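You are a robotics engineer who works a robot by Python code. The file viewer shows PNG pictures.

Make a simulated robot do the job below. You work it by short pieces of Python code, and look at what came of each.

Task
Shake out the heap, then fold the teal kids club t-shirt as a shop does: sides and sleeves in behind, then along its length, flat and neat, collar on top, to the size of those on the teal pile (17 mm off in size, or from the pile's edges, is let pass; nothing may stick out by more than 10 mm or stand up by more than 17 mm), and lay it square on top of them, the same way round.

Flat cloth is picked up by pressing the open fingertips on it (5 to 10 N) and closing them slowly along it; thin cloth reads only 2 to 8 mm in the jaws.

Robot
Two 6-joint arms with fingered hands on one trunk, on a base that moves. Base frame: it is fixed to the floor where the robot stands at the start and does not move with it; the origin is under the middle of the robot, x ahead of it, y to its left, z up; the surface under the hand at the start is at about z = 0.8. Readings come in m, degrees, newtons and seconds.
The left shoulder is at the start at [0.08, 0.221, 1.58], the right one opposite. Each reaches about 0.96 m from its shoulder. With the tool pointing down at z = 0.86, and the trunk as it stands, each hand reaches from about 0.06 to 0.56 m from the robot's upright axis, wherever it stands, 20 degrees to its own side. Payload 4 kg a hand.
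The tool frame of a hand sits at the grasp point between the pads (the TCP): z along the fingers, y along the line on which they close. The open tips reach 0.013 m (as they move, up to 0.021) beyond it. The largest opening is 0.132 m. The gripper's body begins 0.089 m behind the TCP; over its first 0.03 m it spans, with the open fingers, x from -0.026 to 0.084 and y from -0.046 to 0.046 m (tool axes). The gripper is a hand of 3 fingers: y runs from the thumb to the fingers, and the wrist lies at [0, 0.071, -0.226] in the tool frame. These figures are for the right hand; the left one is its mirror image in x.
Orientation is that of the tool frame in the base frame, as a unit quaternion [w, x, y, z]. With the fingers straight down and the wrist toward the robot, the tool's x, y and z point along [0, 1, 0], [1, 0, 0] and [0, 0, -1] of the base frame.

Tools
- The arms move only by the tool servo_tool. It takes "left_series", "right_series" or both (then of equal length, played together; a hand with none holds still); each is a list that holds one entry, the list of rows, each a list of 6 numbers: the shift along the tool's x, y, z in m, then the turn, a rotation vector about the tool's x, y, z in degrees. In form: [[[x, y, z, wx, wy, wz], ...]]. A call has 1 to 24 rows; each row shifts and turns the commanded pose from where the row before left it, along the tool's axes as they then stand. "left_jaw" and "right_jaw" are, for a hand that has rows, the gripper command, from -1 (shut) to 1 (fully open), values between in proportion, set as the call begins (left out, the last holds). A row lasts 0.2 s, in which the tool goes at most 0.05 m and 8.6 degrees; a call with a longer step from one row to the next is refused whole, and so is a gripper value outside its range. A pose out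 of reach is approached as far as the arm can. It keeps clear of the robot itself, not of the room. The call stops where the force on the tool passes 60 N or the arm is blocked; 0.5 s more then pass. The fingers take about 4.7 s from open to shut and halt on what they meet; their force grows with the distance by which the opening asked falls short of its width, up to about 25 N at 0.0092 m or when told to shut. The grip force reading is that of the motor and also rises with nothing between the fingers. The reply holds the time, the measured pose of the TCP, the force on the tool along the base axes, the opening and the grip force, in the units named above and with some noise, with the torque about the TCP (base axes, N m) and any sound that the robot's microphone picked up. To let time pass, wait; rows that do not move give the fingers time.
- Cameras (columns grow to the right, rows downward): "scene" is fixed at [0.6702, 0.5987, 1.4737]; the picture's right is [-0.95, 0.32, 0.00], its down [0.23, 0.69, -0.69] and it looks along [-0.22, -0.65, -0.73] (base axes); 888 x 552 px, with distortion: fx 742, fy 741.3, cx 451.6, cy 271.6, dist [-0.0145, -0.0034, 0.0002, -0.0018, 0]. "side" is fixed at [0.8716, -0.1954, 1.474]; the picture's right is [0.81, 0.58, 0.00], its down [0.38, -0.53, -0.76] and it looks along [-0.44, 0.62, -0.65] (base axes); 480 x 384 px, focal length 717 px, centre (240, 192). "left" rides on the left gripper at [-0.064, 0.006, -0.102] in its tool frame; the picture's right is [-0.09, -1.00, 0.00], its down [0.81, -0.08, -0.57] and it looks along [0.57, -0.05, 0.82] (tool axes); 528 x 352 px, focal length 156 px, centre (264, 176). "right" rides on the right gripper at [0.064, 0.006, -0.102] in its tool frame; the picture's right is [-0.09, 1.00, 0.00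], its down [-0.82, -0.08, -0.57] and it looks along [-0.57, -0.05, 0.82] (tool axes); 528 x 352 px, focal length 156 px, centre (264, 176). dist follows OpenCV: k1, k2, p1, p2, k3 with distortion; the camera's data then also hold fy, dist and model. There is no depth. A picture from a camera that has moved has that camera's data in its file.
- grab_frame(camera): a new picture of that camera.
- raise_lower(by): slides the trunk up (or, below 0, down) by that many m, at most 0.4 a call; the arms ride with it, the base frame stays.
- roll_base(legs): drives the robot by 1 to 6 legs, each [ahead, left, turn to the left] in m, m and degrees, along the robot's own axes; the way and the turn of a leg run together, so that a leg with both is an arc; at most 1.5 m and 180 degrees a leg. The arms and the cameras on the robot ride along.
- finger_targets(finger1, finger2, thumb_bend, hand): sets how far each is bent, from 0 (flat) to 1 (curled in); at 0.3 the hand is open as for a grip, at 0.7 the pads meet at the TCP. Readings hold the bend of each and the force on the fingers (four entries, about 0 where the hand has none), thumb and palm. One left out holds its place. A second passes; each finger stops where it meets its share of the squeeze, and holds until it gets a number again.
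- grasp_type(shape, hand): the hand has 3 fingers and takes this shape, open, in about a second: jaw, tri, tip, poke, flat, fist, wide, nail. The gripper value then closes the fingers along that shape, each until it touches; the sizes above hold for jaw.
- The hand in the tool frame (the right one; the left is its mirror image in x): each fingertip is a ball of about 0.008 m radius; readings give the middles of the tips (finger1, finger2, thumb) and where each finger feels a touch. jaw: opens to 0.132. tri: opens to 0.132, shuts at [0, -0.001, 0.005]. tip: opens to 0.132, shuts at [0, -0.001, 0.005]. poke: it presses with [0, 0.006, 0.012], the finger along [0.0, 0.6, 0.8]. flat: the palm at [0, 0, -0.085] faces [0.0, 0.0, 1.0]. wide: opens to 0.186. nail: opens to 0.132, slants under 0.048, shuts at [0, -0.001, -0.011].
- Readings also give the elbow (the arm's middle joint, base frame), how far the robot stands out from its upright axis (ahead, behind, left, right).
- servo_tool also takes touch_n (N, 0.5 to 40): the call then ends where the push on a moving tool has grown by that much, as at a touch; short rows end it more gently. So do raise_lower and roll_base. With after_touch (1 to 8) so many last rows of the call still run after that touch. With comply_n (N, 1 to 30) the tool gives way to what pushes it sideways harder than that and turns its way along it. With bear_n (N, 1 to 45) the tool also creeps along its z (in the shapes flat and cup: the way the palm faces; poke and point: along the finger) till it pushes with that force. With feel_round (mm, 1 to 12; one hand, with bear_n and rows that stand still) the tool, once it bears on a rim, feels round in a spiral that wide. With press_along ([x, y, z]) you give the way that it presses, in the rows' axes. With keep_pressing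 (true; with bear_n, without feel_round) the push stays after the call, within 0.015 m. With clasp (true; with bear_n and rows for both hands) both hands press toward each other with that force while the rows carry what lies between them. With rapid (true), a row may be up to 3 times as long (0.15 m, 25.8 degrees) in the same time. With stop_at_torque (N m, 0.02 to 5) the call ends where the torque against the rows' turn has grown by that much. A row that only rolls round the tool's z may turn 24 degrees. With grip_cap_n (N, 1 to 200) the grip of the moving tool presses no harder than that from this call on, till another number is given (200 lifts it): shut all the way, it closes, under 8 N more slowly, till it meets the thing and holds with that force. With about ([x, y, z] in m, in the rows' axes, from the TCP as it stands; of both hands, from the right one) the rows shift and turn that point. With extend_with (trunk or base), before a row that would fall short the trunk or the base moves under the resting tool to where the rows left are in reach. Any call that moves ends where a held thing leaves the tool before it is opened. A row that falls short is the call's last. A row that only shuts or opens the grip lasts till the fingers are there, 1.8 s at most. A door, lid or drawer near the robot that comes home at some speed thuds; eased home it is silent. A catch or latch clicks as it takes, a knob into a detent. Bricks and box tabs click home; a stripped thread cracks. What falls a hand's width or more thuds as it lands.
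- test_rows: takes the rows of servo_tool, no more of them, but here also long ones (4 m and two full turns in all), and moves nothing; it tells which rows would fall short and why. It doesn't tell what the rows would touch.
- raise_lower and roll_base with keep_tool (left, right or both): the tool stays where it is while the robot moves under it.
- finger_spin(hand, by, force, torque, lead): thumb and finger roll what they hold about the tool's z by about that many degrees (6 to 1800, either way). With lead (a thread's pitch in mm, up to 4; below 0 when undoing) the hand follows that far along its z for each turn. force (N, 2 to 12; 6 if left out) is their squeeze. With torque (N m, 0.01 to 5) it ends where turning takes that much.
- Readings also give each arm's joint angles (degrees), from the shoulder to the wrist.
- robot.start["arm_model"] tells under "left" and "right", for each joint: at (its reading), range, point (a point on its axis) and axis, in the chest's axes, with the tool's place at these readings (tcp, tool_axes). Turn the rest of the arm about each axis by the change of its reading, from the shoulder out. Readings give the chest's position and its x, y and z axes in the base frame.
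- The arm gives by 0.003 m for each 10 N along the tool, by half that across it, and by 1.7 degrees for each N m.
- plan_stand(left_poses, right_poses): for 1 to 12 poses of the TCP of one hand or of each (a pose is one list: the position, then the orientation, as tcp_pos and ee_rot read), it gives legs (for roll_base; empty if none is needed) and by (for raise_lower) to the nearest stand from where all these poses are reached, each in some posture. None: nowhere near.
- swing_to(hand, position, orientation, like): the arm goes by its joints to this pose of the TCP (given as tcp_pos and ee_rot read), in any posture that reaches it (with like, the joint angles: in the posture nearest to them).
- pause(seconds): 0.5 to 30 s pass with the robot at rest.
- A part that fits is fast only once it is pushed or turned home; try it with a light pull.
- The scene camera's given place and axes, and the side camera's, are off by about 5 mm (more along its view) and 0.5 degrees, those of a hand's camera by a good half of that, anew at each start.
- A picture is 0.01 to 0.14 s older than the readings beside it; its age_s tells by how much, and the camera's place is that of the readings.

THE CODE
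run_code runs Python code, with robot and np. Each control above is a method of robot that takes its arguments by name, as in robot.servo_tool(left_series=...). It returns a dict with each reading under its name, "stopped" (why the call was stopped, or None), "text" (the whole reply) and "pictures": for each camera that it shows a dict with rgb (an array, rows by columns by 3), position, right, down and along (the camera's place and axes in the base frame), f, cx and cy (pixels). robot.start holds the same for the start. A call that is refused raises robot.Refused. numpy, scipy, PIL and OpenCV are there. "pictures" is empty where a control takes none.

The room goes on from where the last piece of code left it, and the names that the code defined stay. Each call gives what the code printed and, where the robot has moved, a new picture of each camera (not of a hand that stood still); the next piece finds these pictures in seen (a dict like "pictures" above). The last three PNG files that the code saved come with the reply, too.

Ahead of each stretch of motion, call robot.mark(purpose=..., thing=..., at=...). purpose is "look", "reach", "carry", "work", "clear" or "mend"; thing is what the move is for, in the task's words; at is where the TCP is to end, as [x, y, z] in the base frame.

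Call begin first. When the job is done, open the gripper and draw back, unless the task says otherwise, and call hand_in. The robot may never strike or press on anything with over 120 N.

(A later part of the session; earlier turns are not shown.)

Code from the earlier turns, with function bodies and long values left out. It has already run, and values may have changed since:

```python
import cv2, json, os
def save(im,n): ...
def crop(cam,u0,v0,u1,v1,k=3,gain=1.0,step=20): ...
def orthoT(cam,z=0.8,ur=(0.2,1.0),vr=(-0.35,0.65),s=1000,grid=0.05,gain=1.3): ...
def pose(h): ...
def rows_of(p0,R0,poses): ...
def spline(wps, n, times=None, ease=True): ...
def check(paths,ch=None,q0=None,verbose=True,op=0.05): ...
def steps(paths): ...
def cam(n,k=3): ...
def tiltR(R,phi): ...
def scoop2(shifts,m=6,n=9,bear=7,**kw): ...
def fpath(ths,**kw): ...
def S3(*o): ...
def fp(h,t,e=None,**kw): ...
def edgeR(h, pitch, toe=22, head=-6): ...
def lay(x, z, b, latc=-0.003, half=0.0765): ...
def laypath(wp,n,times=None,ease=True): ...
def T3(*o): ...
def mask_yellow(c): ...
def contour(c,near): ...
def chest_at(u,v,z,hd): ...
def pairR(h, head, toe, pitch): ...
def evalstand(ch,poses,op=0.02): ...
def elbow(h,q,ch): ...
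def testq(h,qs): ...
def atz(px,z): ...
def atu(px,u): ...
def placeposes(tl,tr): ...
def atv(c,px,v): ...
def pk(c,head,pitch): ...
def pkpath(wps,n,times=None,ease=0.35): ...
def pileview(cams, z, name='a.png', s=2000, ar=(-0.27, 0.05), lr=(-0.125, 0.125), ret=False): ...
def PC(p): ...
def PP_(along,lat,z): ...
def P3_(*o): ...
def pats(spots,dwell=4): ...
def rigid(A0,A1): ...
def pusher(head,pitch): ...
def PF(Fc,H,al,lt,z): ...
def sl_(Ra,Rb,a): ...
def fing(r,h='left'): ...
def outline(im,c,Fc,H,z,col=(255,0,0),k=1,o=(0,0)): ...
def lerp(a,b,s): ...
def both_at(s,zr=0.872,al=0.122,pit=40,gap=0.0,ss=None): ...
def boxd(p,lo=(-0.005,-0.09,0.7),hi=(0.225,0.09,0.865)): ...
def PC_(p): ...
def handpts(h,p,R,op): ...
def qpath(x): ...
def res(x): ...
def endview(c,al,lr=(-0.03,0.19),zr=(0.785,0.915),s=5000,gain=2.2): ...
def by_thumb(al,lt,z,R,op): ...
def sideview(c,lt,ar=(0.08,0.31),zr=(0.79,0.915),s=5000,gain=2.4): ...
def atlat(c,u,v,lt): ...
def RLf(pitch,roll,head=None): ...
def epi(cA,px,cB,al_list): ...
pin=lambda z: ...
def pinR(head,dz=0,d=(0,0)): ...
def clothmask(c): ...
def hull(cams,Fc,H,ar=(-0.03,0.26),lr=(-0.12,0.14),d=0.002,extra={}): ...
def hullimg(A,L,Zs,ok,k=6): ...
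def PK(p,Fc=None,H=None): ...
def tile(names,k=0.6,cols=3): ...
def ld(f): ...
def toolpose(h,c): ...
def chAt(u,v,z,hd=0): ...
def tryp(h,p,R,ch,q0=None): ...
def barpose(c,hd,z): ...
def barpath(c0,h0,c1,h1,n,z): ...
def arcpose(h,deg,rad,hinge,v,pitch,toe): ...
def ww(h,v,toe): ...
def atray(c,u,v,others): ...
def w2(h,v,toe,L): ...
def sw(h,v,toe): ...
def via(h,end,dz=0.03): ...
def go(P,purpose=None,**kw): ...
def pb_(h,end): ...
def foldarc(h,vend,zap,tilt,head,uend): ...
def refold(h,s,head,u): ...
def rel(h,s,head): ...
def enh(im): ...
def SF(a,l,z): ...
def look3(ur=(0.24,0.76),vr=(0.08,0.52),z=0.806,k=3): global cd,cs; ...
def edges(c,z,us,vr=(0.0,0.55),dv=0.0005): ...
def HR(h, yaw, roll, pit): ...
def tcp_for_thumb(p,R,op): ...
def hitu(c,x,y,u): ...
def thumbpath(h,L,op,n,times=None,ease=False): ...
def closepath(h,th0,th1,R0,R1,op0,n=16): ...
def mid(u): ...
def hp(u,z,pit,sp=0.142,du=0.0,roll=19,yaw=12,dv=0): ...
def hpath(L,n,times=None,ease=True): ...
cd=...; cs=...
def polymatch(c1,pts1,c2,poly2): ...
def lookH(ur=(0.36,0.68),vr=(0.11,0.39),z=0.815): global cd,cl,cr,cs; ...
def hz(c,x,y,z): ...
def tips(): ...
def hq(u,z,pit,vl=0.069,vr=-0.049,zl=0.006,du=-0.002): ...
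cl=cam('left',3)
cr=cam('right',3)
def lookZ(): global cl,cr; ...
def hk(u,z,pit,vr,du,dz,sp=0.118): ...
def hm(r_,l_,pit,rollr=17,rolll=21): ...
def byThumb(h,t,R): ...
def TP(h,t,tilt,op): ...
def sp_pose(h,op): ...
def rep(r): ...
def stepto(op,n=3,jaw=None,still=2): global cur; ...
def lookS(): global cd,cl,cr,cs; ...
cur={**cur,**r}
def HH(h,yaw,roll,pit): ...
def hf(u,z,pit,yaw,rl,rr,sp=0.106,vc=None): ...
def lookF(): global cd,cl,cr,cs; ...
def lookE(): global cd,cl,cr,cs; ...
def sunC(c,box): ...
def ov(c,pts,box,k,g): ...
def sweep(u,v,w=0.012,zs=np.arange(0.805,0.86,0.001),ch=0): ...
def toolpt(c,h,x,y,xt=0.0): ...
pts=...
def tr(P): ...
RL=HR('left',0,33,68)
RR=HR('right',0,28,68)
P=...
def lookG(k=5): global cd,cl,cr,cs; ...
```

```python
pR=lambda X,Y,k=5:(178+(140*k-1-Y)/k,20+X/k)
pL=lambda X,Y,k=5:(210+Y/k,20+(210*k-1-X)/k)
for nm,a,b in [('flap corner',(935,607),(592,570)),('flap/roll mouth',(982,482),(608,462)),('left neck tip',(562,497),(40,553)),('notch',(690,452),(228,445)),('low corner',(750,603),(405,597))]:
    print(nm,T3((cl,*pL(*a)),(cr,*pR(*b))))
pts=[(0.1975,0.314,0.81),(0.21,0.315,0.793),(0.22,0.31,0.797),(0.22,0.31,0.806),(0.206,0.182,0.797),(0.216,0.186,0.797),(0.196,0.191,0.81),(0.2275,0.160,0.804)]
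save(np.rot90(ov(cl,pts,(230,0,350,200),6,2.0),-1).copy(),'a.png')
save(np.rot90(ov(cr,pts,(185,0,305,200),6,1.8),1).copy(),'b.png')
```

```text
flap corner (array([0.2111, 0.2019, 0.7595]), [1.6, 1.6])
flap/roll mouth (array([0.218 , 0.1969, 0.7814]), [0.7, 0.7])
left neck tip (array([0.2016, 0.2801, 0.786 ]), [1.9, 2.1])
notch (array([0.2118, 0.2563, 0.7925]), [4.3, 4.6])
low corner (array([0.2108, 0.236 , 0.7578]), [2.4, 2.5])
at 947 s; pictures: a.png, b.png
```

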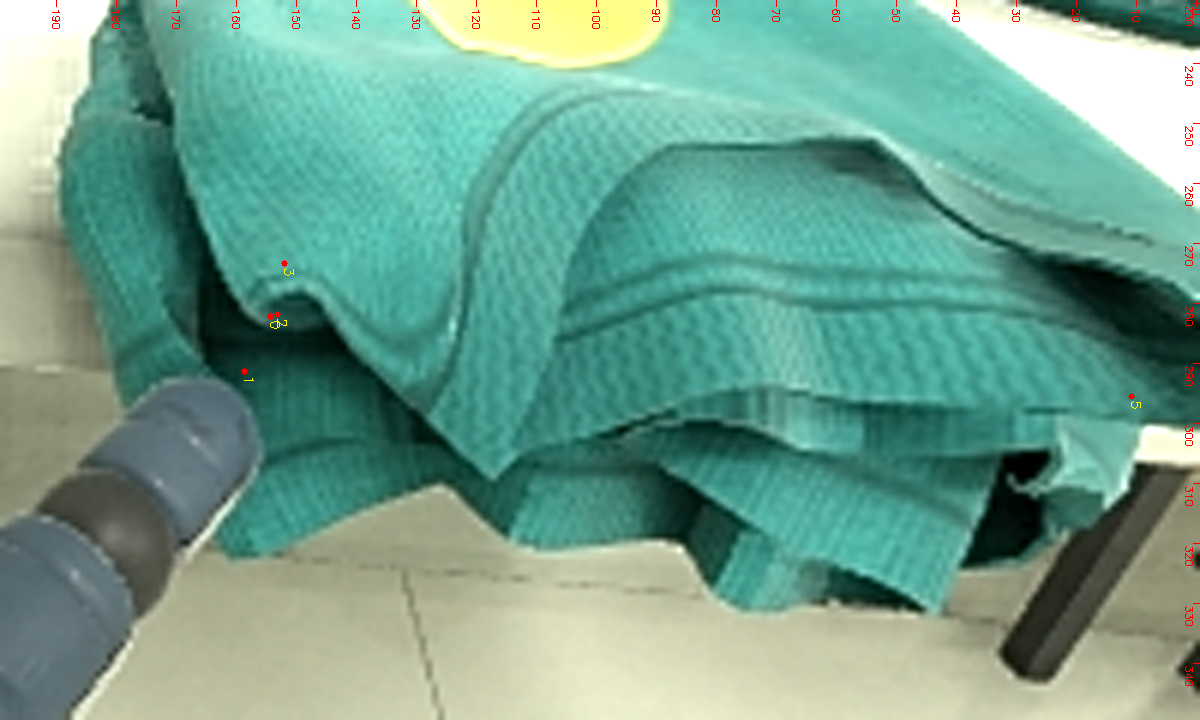

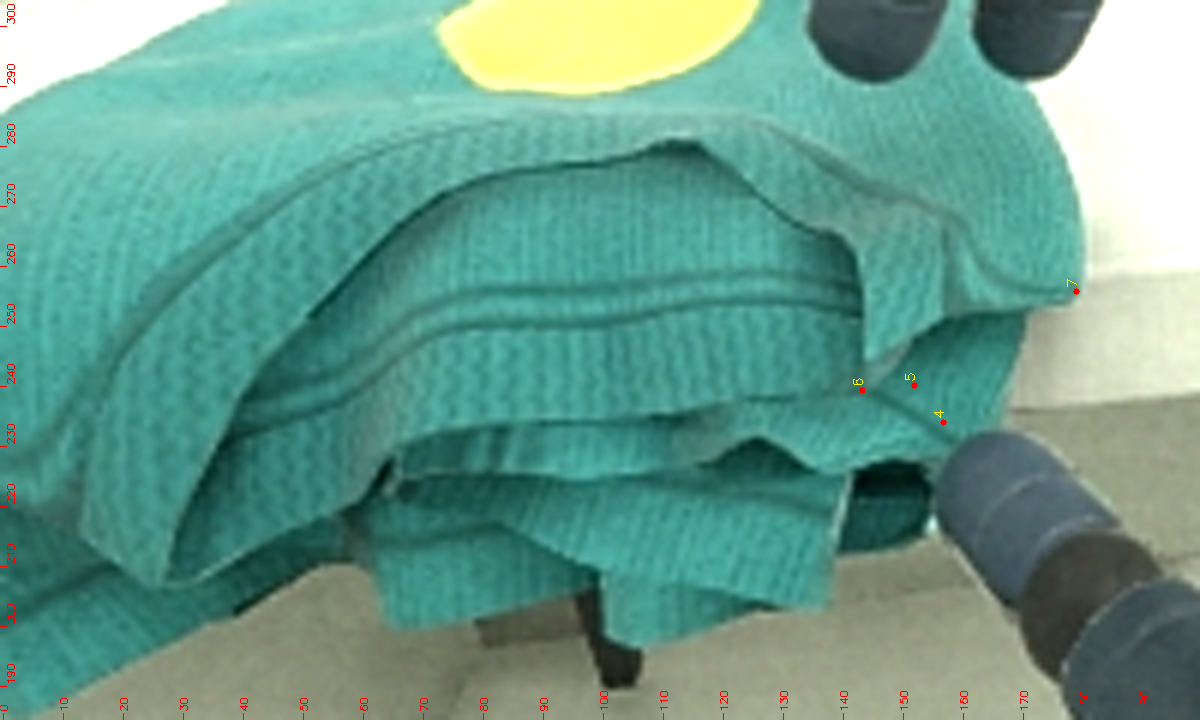

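```python
P={'left':thumbpath('left',[((0.208,0.317,0.793),RL),((0.221,0.311,0.797),RL)],0.0514,8,ease=True),
   'right':thumbpath('right',[((0.203,0.181,0.7985),RR),((0.2165,0.186,0.7985),RR)],0.0445,8,ease=True)}
r=go(P,'reach'); tips(); lookG()
```

```text
left 8 max step 0.0047 0.12
right 8 max step 0.004 0.14
left maxerr 0.0000 at 5 qmin [  5. -21.  91.  32. -57. -52.] qmax [  9. -18.  92.  34. -56. -47.] maxdq 0.9 end [  5. -18.  91.  32. -57. -47.]
right maxerr 0.0000 at 5 qmin [-26. -20.  91.  13. -44.  -7.] qmax [-26. -17.  92.  14. -42.  -5.] maxdq 0.6 end [-26. -17.  91.  13. -44.  -6.]
arm gap [0.079 7.    4.    4.   ]
t 948.8 stopped None
  left uvz [0.2308 0.3137 0.8303] {'ft_force': [1.3, 0.3, -0.8], 'opening': 0.0514, 'grasp_force': 0.1, 'joint angles': [5.5, -19.0, 0.0, 91.9, 32.4, -57.0, -46.8]}
  right uvz [0.2256 0.184  0.8287] {'ft_force': [2.8, 0.8, -0.6], 'opening': 0.0445, 'grasp_force': 0.1, 'joint angles': [-25.9, -17.6, 0.0, 91.2, 13.1, -43.9, -5.1]}
  err left [-0.0001  0.0005 -0.0001] 0.5
  err right [ 0.0006 -0.0001 -0.0001] 0.2
left [[0.2413, 0.3012, 0.8623], [0.2529, 0.321, 0.8572], [0.2216, 0.3119, 0.7979]] [0.1, 0.0, 0.1, 0.1, 0.1, 0.0]
right [[0.2354, 0.197, 0.8564], [0.2478, 0.1759, 0.8527], [0.2173, 0.1855, 0.7979]] [0.0, 0.1, 0.0, 0.0, 0.0, 0.0]
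at 949 s; pictures: scene, right, left, side, a.png, b.png, c.png
```

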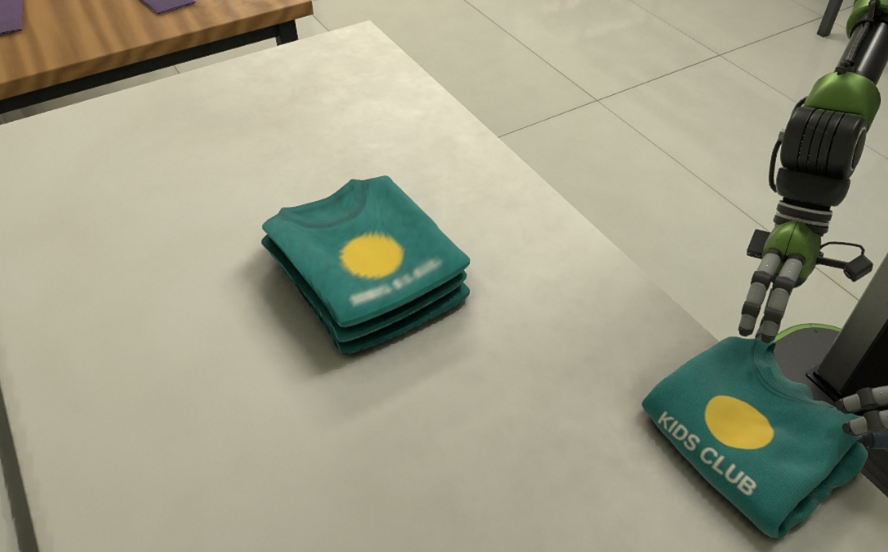

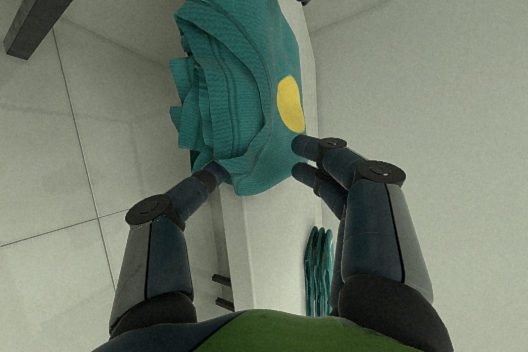

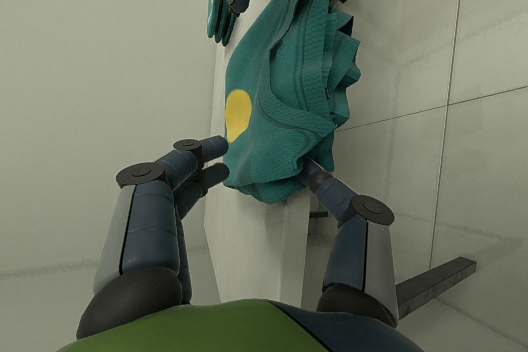

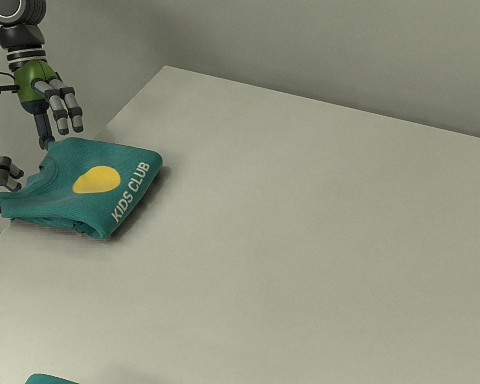

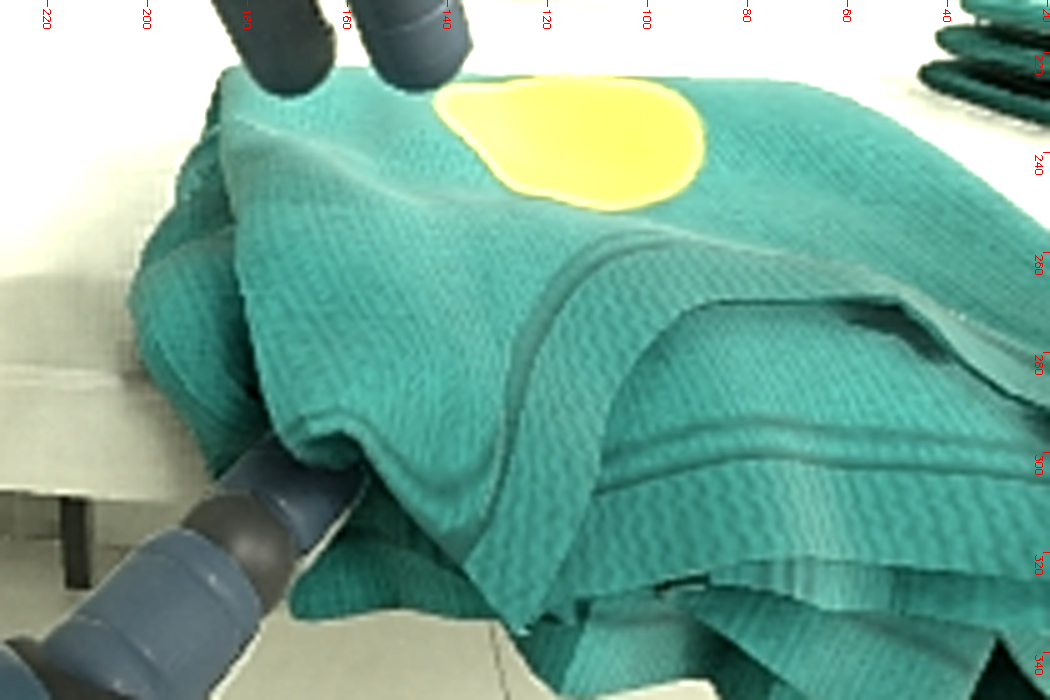

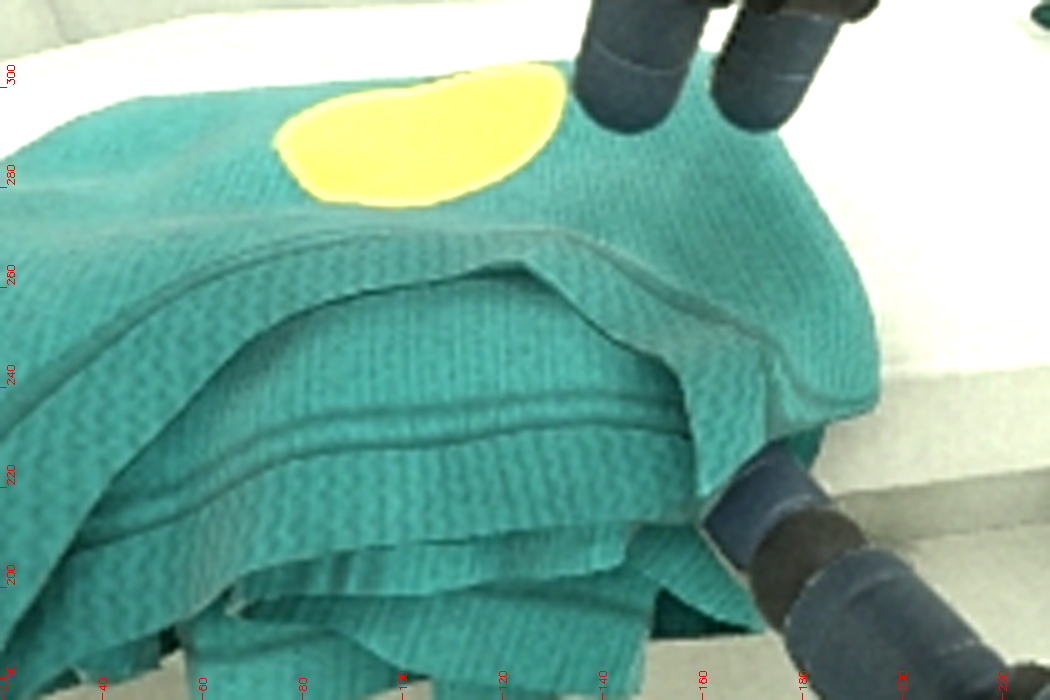

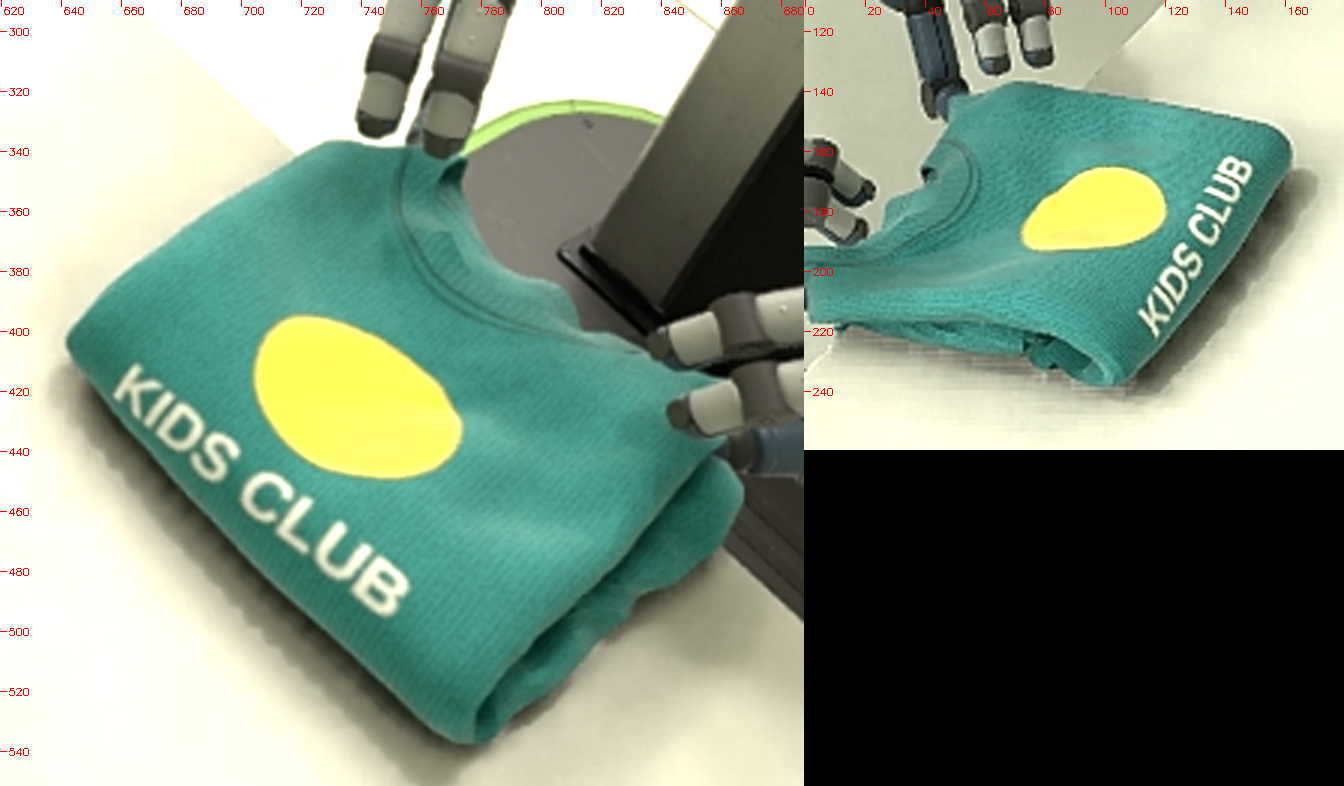

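```python
P={'left':closepath('left',np.array((0.2216,0.3119,0.7979)),(0.2205,0.311,0.811),RL,RL,0.0514,13),
   'right':closepath('right',np.array((0.2173,0.1855,0.7979)),(0.2165,0.186,0.808),RR,RR,0.0445,13)}
r=go(P,'reach',left_jaw=-1,right_jaw=-1,grip_cap_n=14); tips(); lookG()
```

```text
left 13 max step 0.0017 0.47
right 13 max step 0.0023 0.19
left maxerr 0.0000 at 0 qmin [  6. -19.  90.  32. -57. -49.] qmax [  6. -19.  91.  33. -55. -47.] maxdq 0.8 end [  6. -19.  90.  33. -55. -49.]
right maxerr 0.0000 at 7 qmin [-27. -17.  88.  13. -43.  -6.] qmax [-26. -17.  90.  14. -41.  -5.] maxdq 1.0 end [-27. -17.  89.  13. -41.  -5.]
arm gap [0.079 9.    4.    4.   ]
t 951.7 stopped None
  left uvz [0.2206 0.3133 0.8187] {'ft_force': [1.1, -0.2, -0.3], 'opening': 0.0, 'grasp_force': 14.2, 'joint angles': [5.4, -19.8, 0.0, 90.4, 32.8, -54.7, -48.2]}
  right uvz [0.2152 0.1842 0.816 ] {'ft_force': [2.9, 1.0, 1.1], 'opening': 0.0, 'grasp_force': 13.9, 'joint angles': [-26.9, -18.1, 0.0, 89.0, 13.5, -40.7, -4.9]}
  err left [ 0.0006  0.0001 -0.    ] 0.3
  err right [-0.0007  0.0001  0.0002] 0.3
left [[0.2198, 0.3004, 0.824], [0.2351, 0.319, 0.8216], [0.2194, 0.3103, 0.804]] [0.0, 0.1, 0.1, 0.0, 0.0, 0.0]
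right [[0.2165, 0.1983, 0.8217], [0.2277, 0.1763, 0.8159], [0.2171, 0.1867, 0.8081]] [0.1, 0.0, 0.0, 0.1, 0.1, 0.0]
at 952 s; pictures: scene, right, left, side, a.png, b.png, c.png
```

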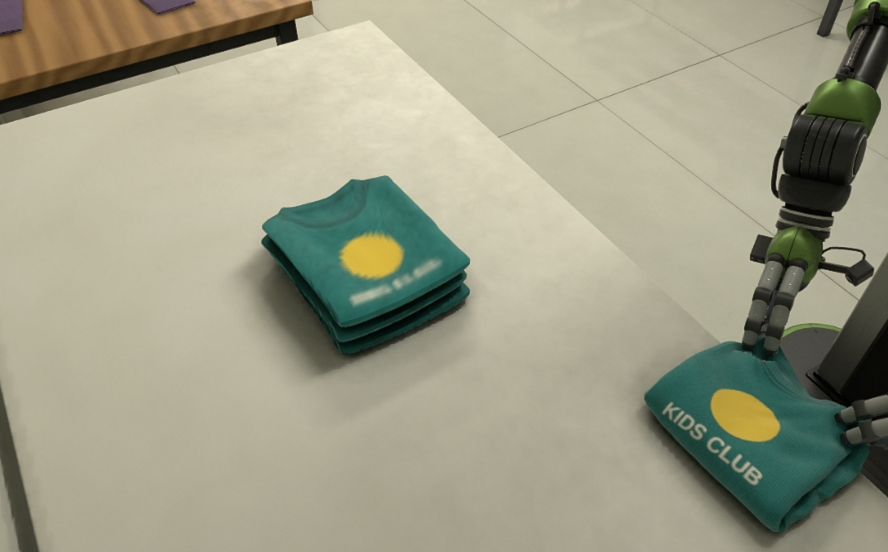

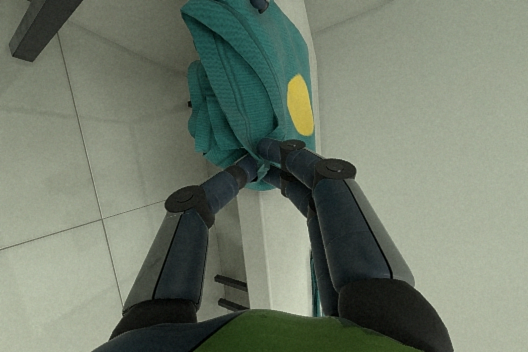

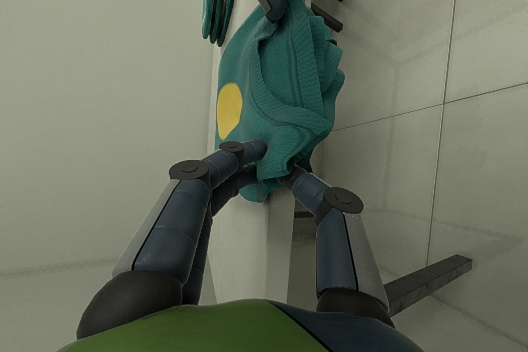

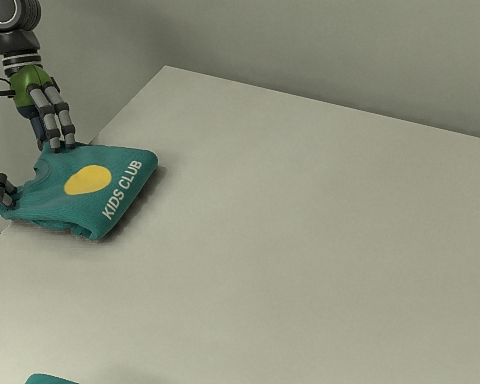

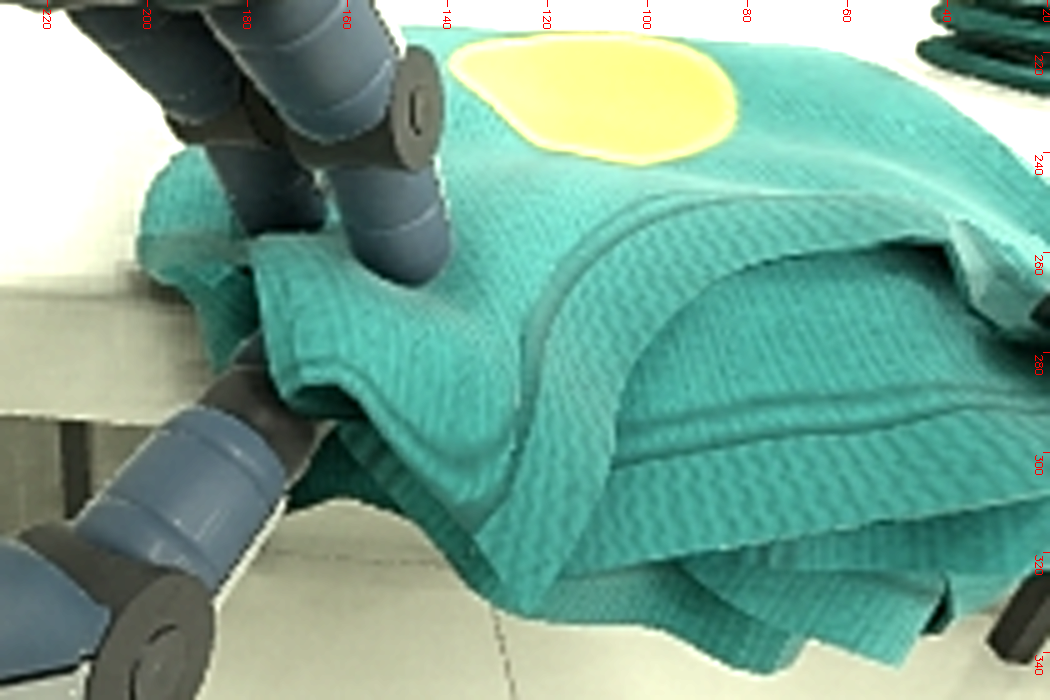

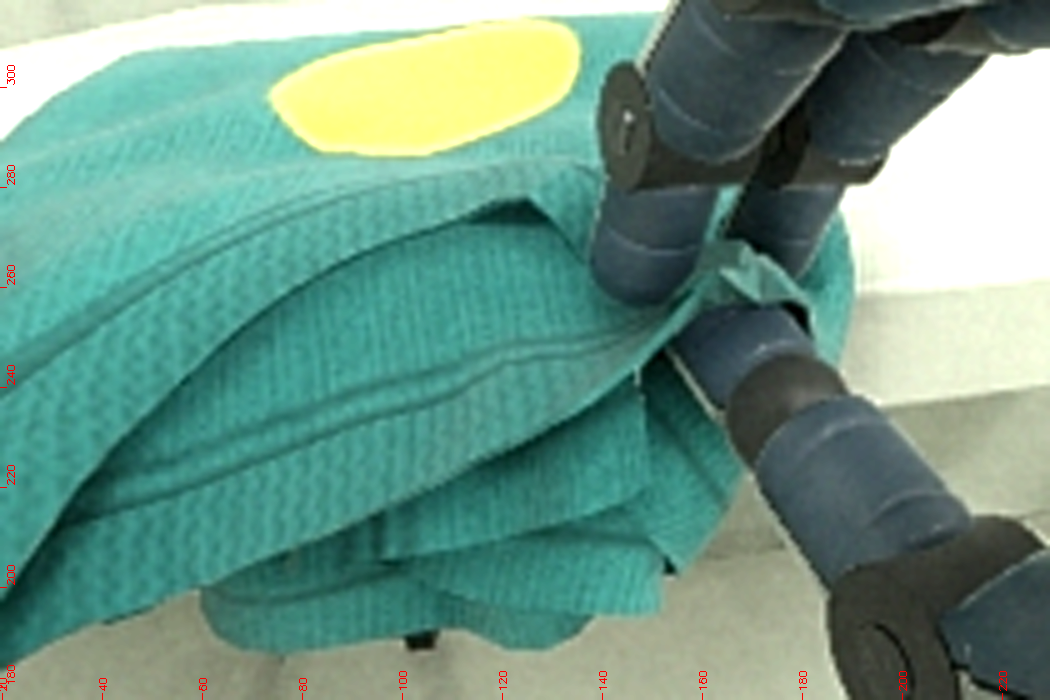

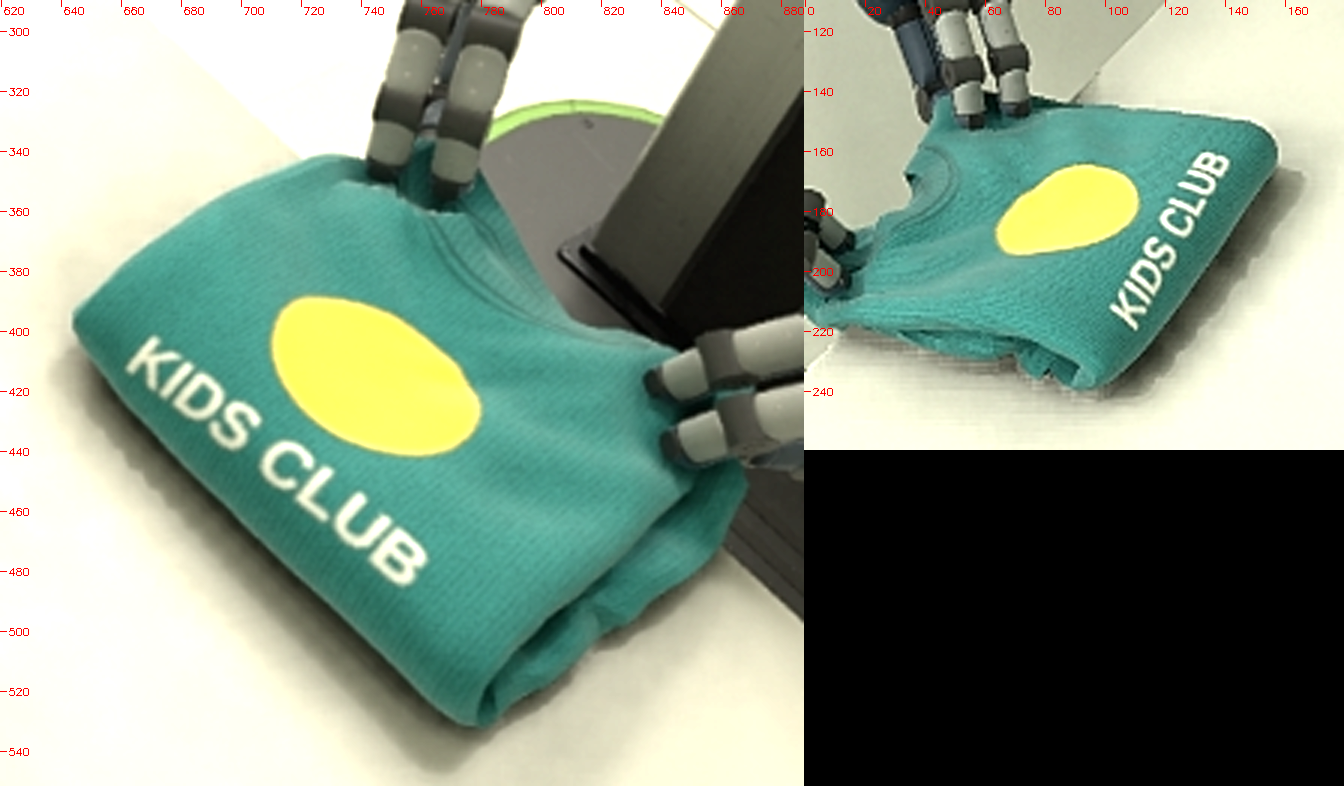

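```python
def tp(l,r_,pit,rl=33,rr=28):
    return {'left':byThumb('left',l,HR('left',0,rl,pit)),'right':byThumb('right',r_,HR('right',0,rr,pit))}
L=[tp((0.218,0.310,0.823),(0.216,0.187,0.825),62),tp((0.232,0.311,0.834),(0.231,0.187,0.834),52),tp((0.247,0.312,0.829),(0.247,0.188,0.829),43)]
P=hpath(L,14)
r=go(P,'mend'); tips(); lookG()
```

```text
left 14 max step 0.0055 2.38
right 14 max step 0.0054 2.4
left maxerr 0.0000 at 4 qmin [  4. -19.  91.  24. -89. -47.] qmax [  5.  -7.  97.  32. -57. -27.] maxdq 3.5 end [  4.  -7.  92.  24. -89. -27.]
right maxerr 0.0000 at 8 qmin [-26. -18.  90.  14. -80.  -5.] qmax [-19.  -6.  96.  20. -43.  -3.] maxdq 3.9 end [-19.  -6.  92.  20. -80.  -3.]
arm gap [0.079 3.    4.    4.   ]
t 955.2 stopped None
  left uvz [0.2547 0.3149 0.8417] {'ft_force': [0.1, -0.3, 0.3], 'opening': 0.0, 'grasp_force': 14.2, 'joint angles': [4.2, -8.2, 0.0, 93.4, 24.5, -88.7, -27.4]}
  right uvz [0.2494 0.1861 0.8371] {'ft_force': [1.6, 0.7, 0.4], 'opening': 0.0, 'grasp_force': 13.4, 'joint angles': [-19.1, -6.9, 0.0, 92.8, 20.2, -79.8, -2.7]}
  err left [ 0.0005 -0.0001 -0.0001] 0.5
  err right [0.0007 0.0006 0.0002] 0.2
left [[0.2562, 0.302, 0.847], [0.2677, 0.3218, 0.8383], [0.2481, 0.3125, 0.83]] [0.0, 0.0, 0.0, 0.1, 0.1, 0.0]
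right [[0.253, 0.2003, 0.8416], [0.2607, 0.1782, 0.8318], [0.2477, 0.1886, 0.8292]] [0.0, 0.1, 0.1, 0.1, 0.0, 0.1]
at 956 s; pictures: scene, right, left, side, a.png, b.png, c.png
```

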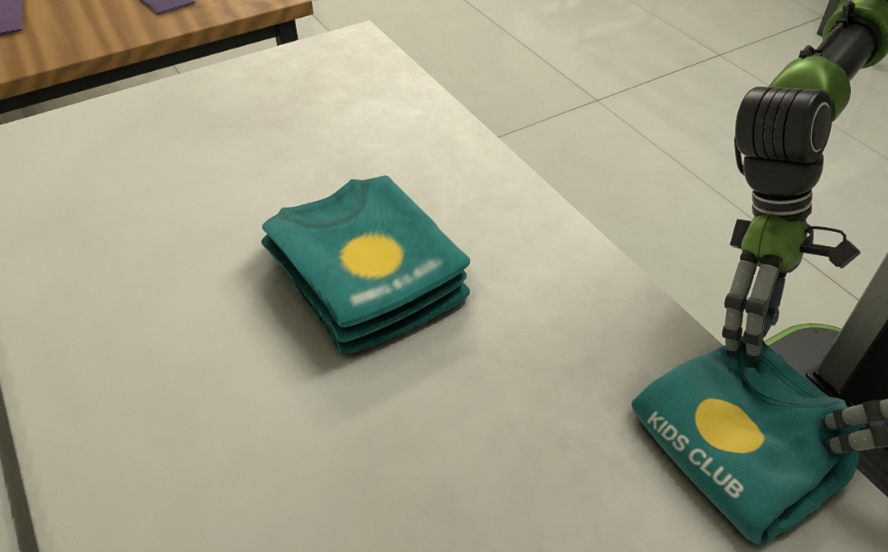

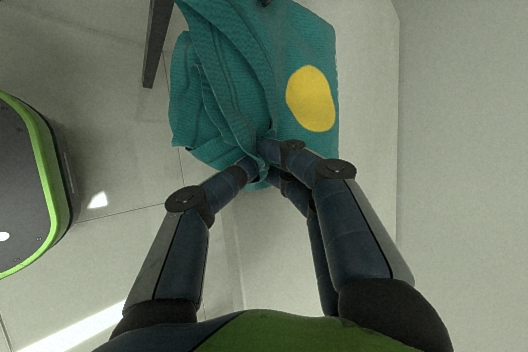

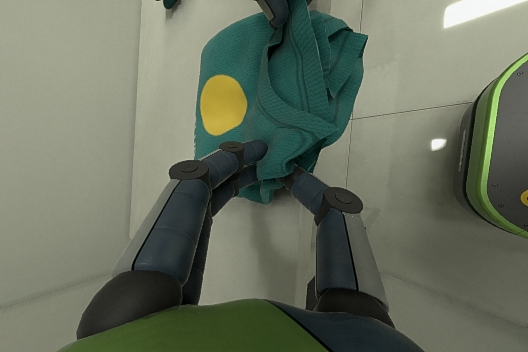

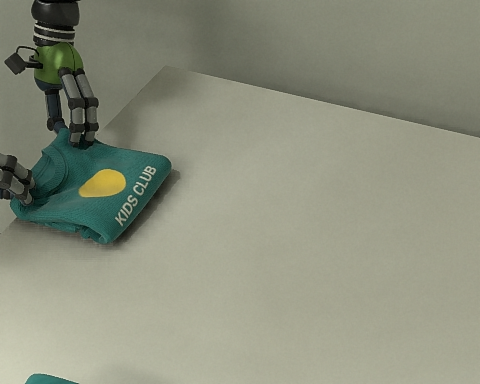

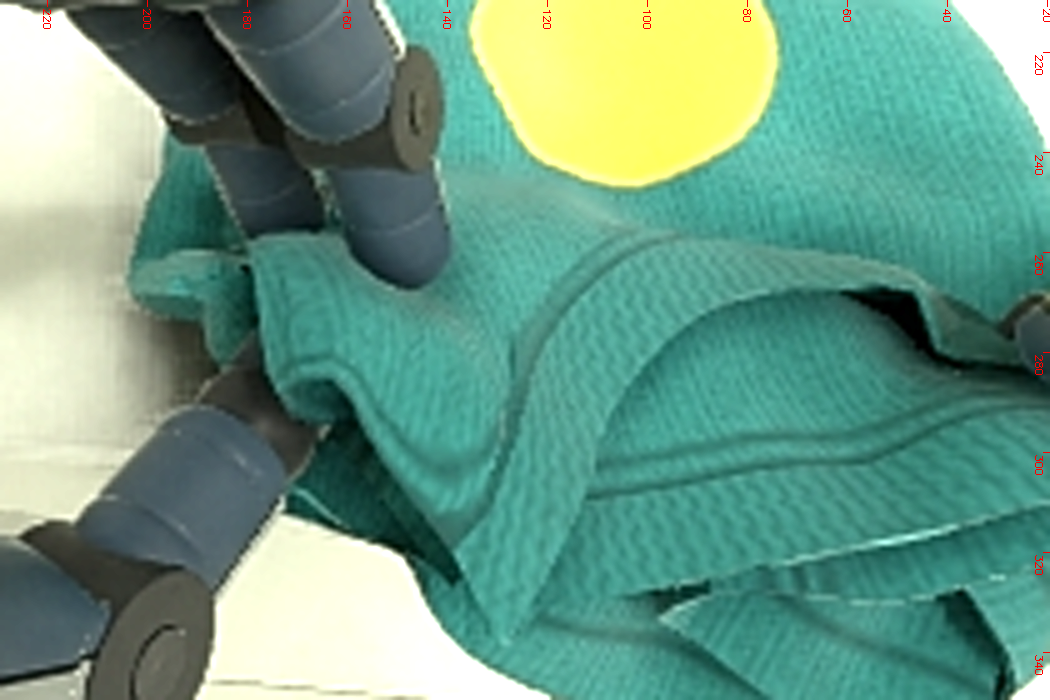

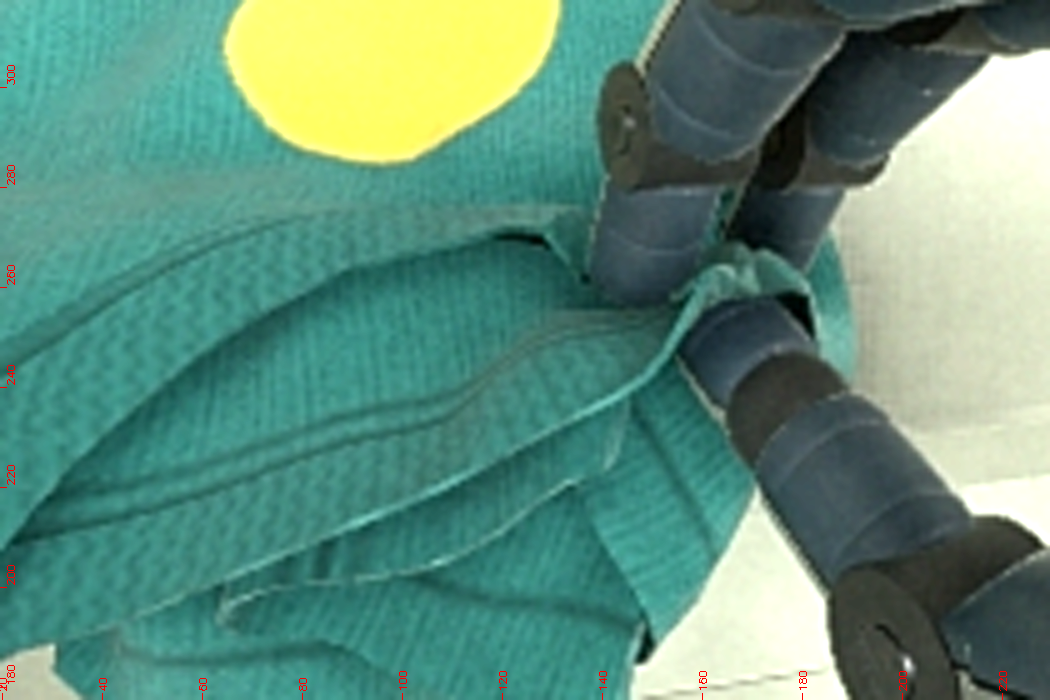

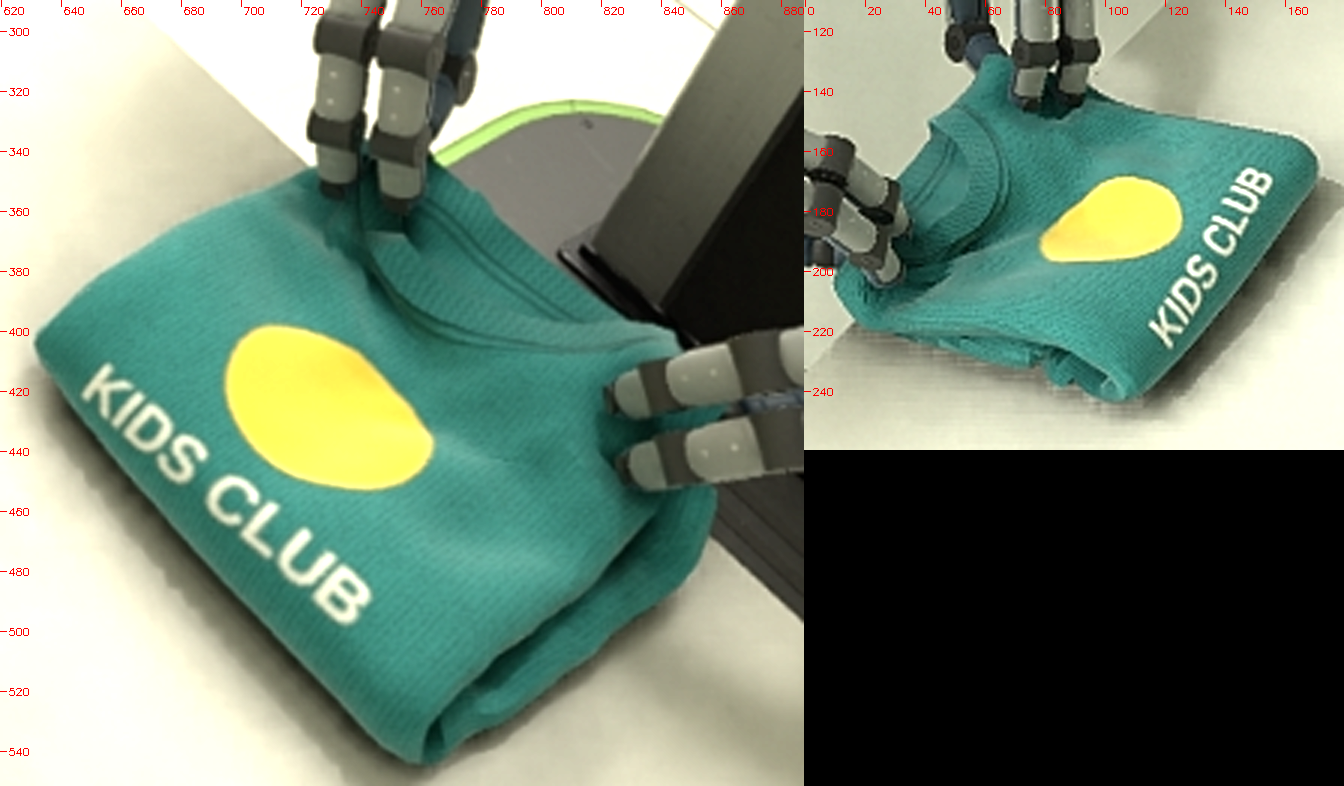

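```python
f0={h:np.array(cur[h+'_ft_force']) for h in ('left','right')}
L=[tp((0.252,0.312,0.822),(0.2515,0.188,0.822),44),tp((0.254,0.312,0.8135),(0.2535,0.188,0.8135),45)]
P=hpath(L,7)
r=go(P,'mend'); tips()
for h in f0: print(h,np.array(cur[h+'_ft_force'])-f0[h])
```

```text
left 7 max step 0.0033 0.35
right 7 max step 0.0031 0.37
left maxerr 0.0000 at 0 qmin [  4.  -7.  89.  25. -88. -29.] qmax [  4.  -7.  92.  25. -84. -28.] maxdq 1.3 end [  4.  -7.  89.  25. -84. -29.]
right maxerr 0.0000 at 3 qmin [-19.  -6.  88.  20. -79.  -5.] qmax [-19.  -6.  92.  20. -75.  -3.] maxdq 1.2 end [-19.  -6.  88.  20. -75.  -5.]
arm gap [0.079 0.    4.    4.   ]
t 957.7 stopped None
  left uvz [0.2597 0.3144 0.8263] {'ft_force': [0.9, 0.0, 2.5], 'opening': 0.0, 'grasp_force': 14.0, 'joint angles': [4.0, -7.4, 0.0, 89.7, 24.5, -84.8, -28.9]}
  right uvz [0.2547 0.1854 0.8227] {'ft_force': [1.6, 0.6, 2.7], 'opening': 0.0, 'grasp_force': 13.9, 'joint angles': [-18.9, -6.3, 0.0, 89.2, 20.1, -75.7, -4.4]}
  err left [-0.0005  0.0001  0.0009] 0.4
  err right [-0.0001 -0.0002  0.0012] 0.3
left [[0.2611, 0.3015, 0.8315], [0.2728, 0.3213, 0.8232], [0.2526, 0.3121, 0.8145]] [0.0, 0.1, 0.0, 0.1, 0.1, 0.0]
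right [[0.2582, 0.1995, 0.8273], [0.2662, 0.1775, 0.8177], [0.2533, 0.1878, 0.8147]] [0.1, 0.1, 0.0, 0.0, 0.0, 0.0]
left [0.8 0.3 2.2]
right [ 0.  -0.1  2.3]
at 958 s; pictures: scene, right, left, side
```

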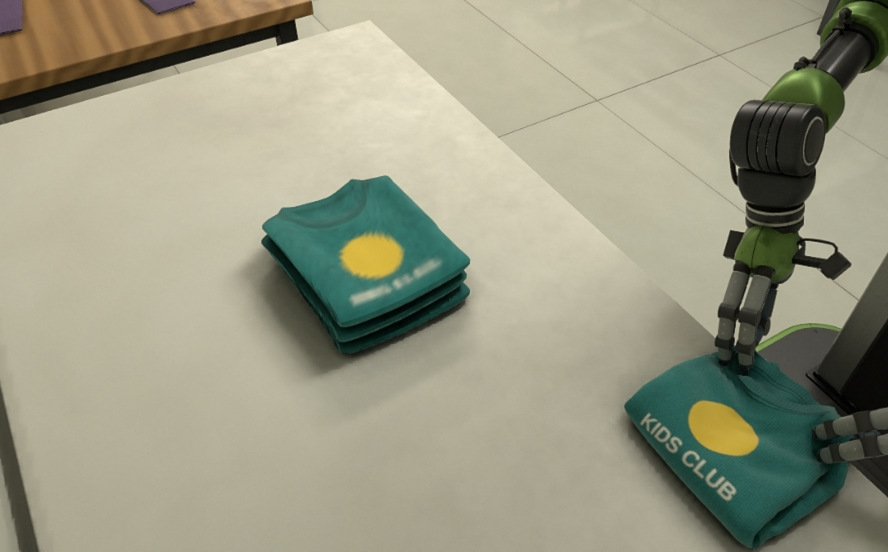

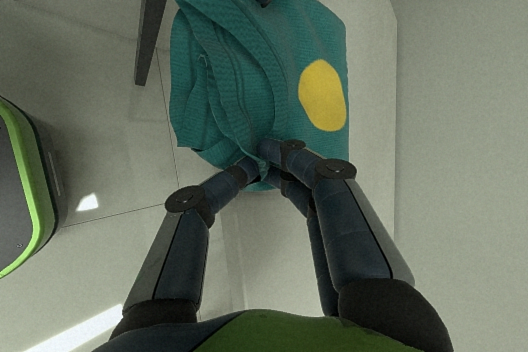

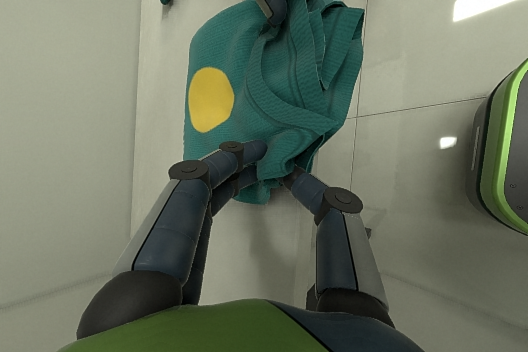

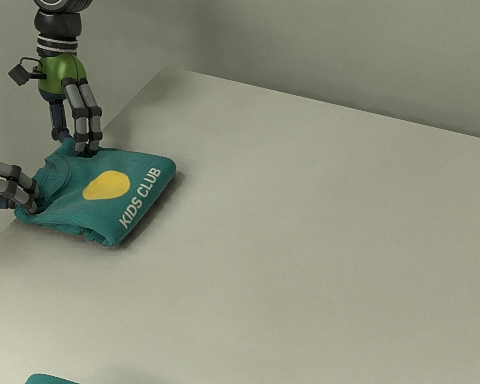

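```python
d=np.array([0.06,-0.03,0.0])
P={h:spline([pose(h),(pose(h)[0]+d,pose(h)[1])],10) for h in ('left','right')}
r=go(P,'mend'); tips()
def lookT(ur=(0.18,0.50),vr=(0.09,0.37),z=0.82):
    global cl,cr,cs,cd
    cl=cam('left',3); cr=cam('right',3); cs=cam('scene',3); cd=cam('side',3)
    save(np.hstack([np.rot90(crop(cl,170,0,400,230,3,2.0,20),-1),np.rot90(crop(cr,130,0,360,230,3,1.8,20),1)]).copy(),'a.png')
    save(np.hstack([crop(cs,560,310,860,552,3,1.7,20),cv2.copyMakeBorder(crop(cd,0,120,220,300,3,1.6,20),0,726-540,0,0,0)]),'b.png')
    save(np.hstack([orthoT(cs,z,ur,vr,2400),orthoT(cd,z,ur,vr,2400)]),'c.png')
lookT()
```

```text
left 10 max step 0.0089 0.0
right 10 max step 0.0089 0.0
left maxerr 0.0000 at 5 qmin [ -1.  -6.  79.  25. -85. -29.] qmax [  4.   3.  88.  25. -82. -25.] maxdq 1.6 end [ -1.   3.  79.  25. -82. -25.]
right maxerr 0.0000 at 4 qmin [-18.  -5.  80.  20. -78. -11.] qmax [-12.   2.  88.  21. -76.  -5.] maxdq 1.3 end [-12.   2.  80.  21. -78. -11.]
arm gap [0.079 6.    4.    4.   ]
t 960.4 stopped None
  left uvz [0.3204 0.2842 0.826 ] {'ft_force': [-0.3, -0.1, 2.1], 'opening': 0.0, 'grasp_force': 14.2, 'joint angles': [-1.1, 1.8, 0.0, 80.0, 24.7, -82.2, -24.5]}
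  right uvz [0.3146 0.1554 0.8222] {'ft_force': [2.3, 0.4, 1.4], 'opening': 0.0, 'grasp_force': 14.2, 'joint angles': [-11.8, 1.4, 0.0, 81.0, 20.8, -77.7, -11.4]}
  err left [ 0.0007 -0.0002 -0.0003] 0.0
  err right [-0.0001  0.0001 -0.0005] 0.1
left [[0.3218, 0.2713, 0.8312], [0.3335, 0.2911, 0.8229], [0.3132, 0.2819, 0.8142]] [0.0, 0.0, 0.0, 0.0, 0.0, 0.1]
right [[0.3181, 0.1696, 0.8268], [0.3261, 0.1475, 0.8172], [0.3133, 0.1579, 0.8142]] [0.0, 0.0, 0.1, 0.0, 0.0, 0.1]
at 960 s; pictures: scene, right, left, side, a.png, b.png, c.png
```

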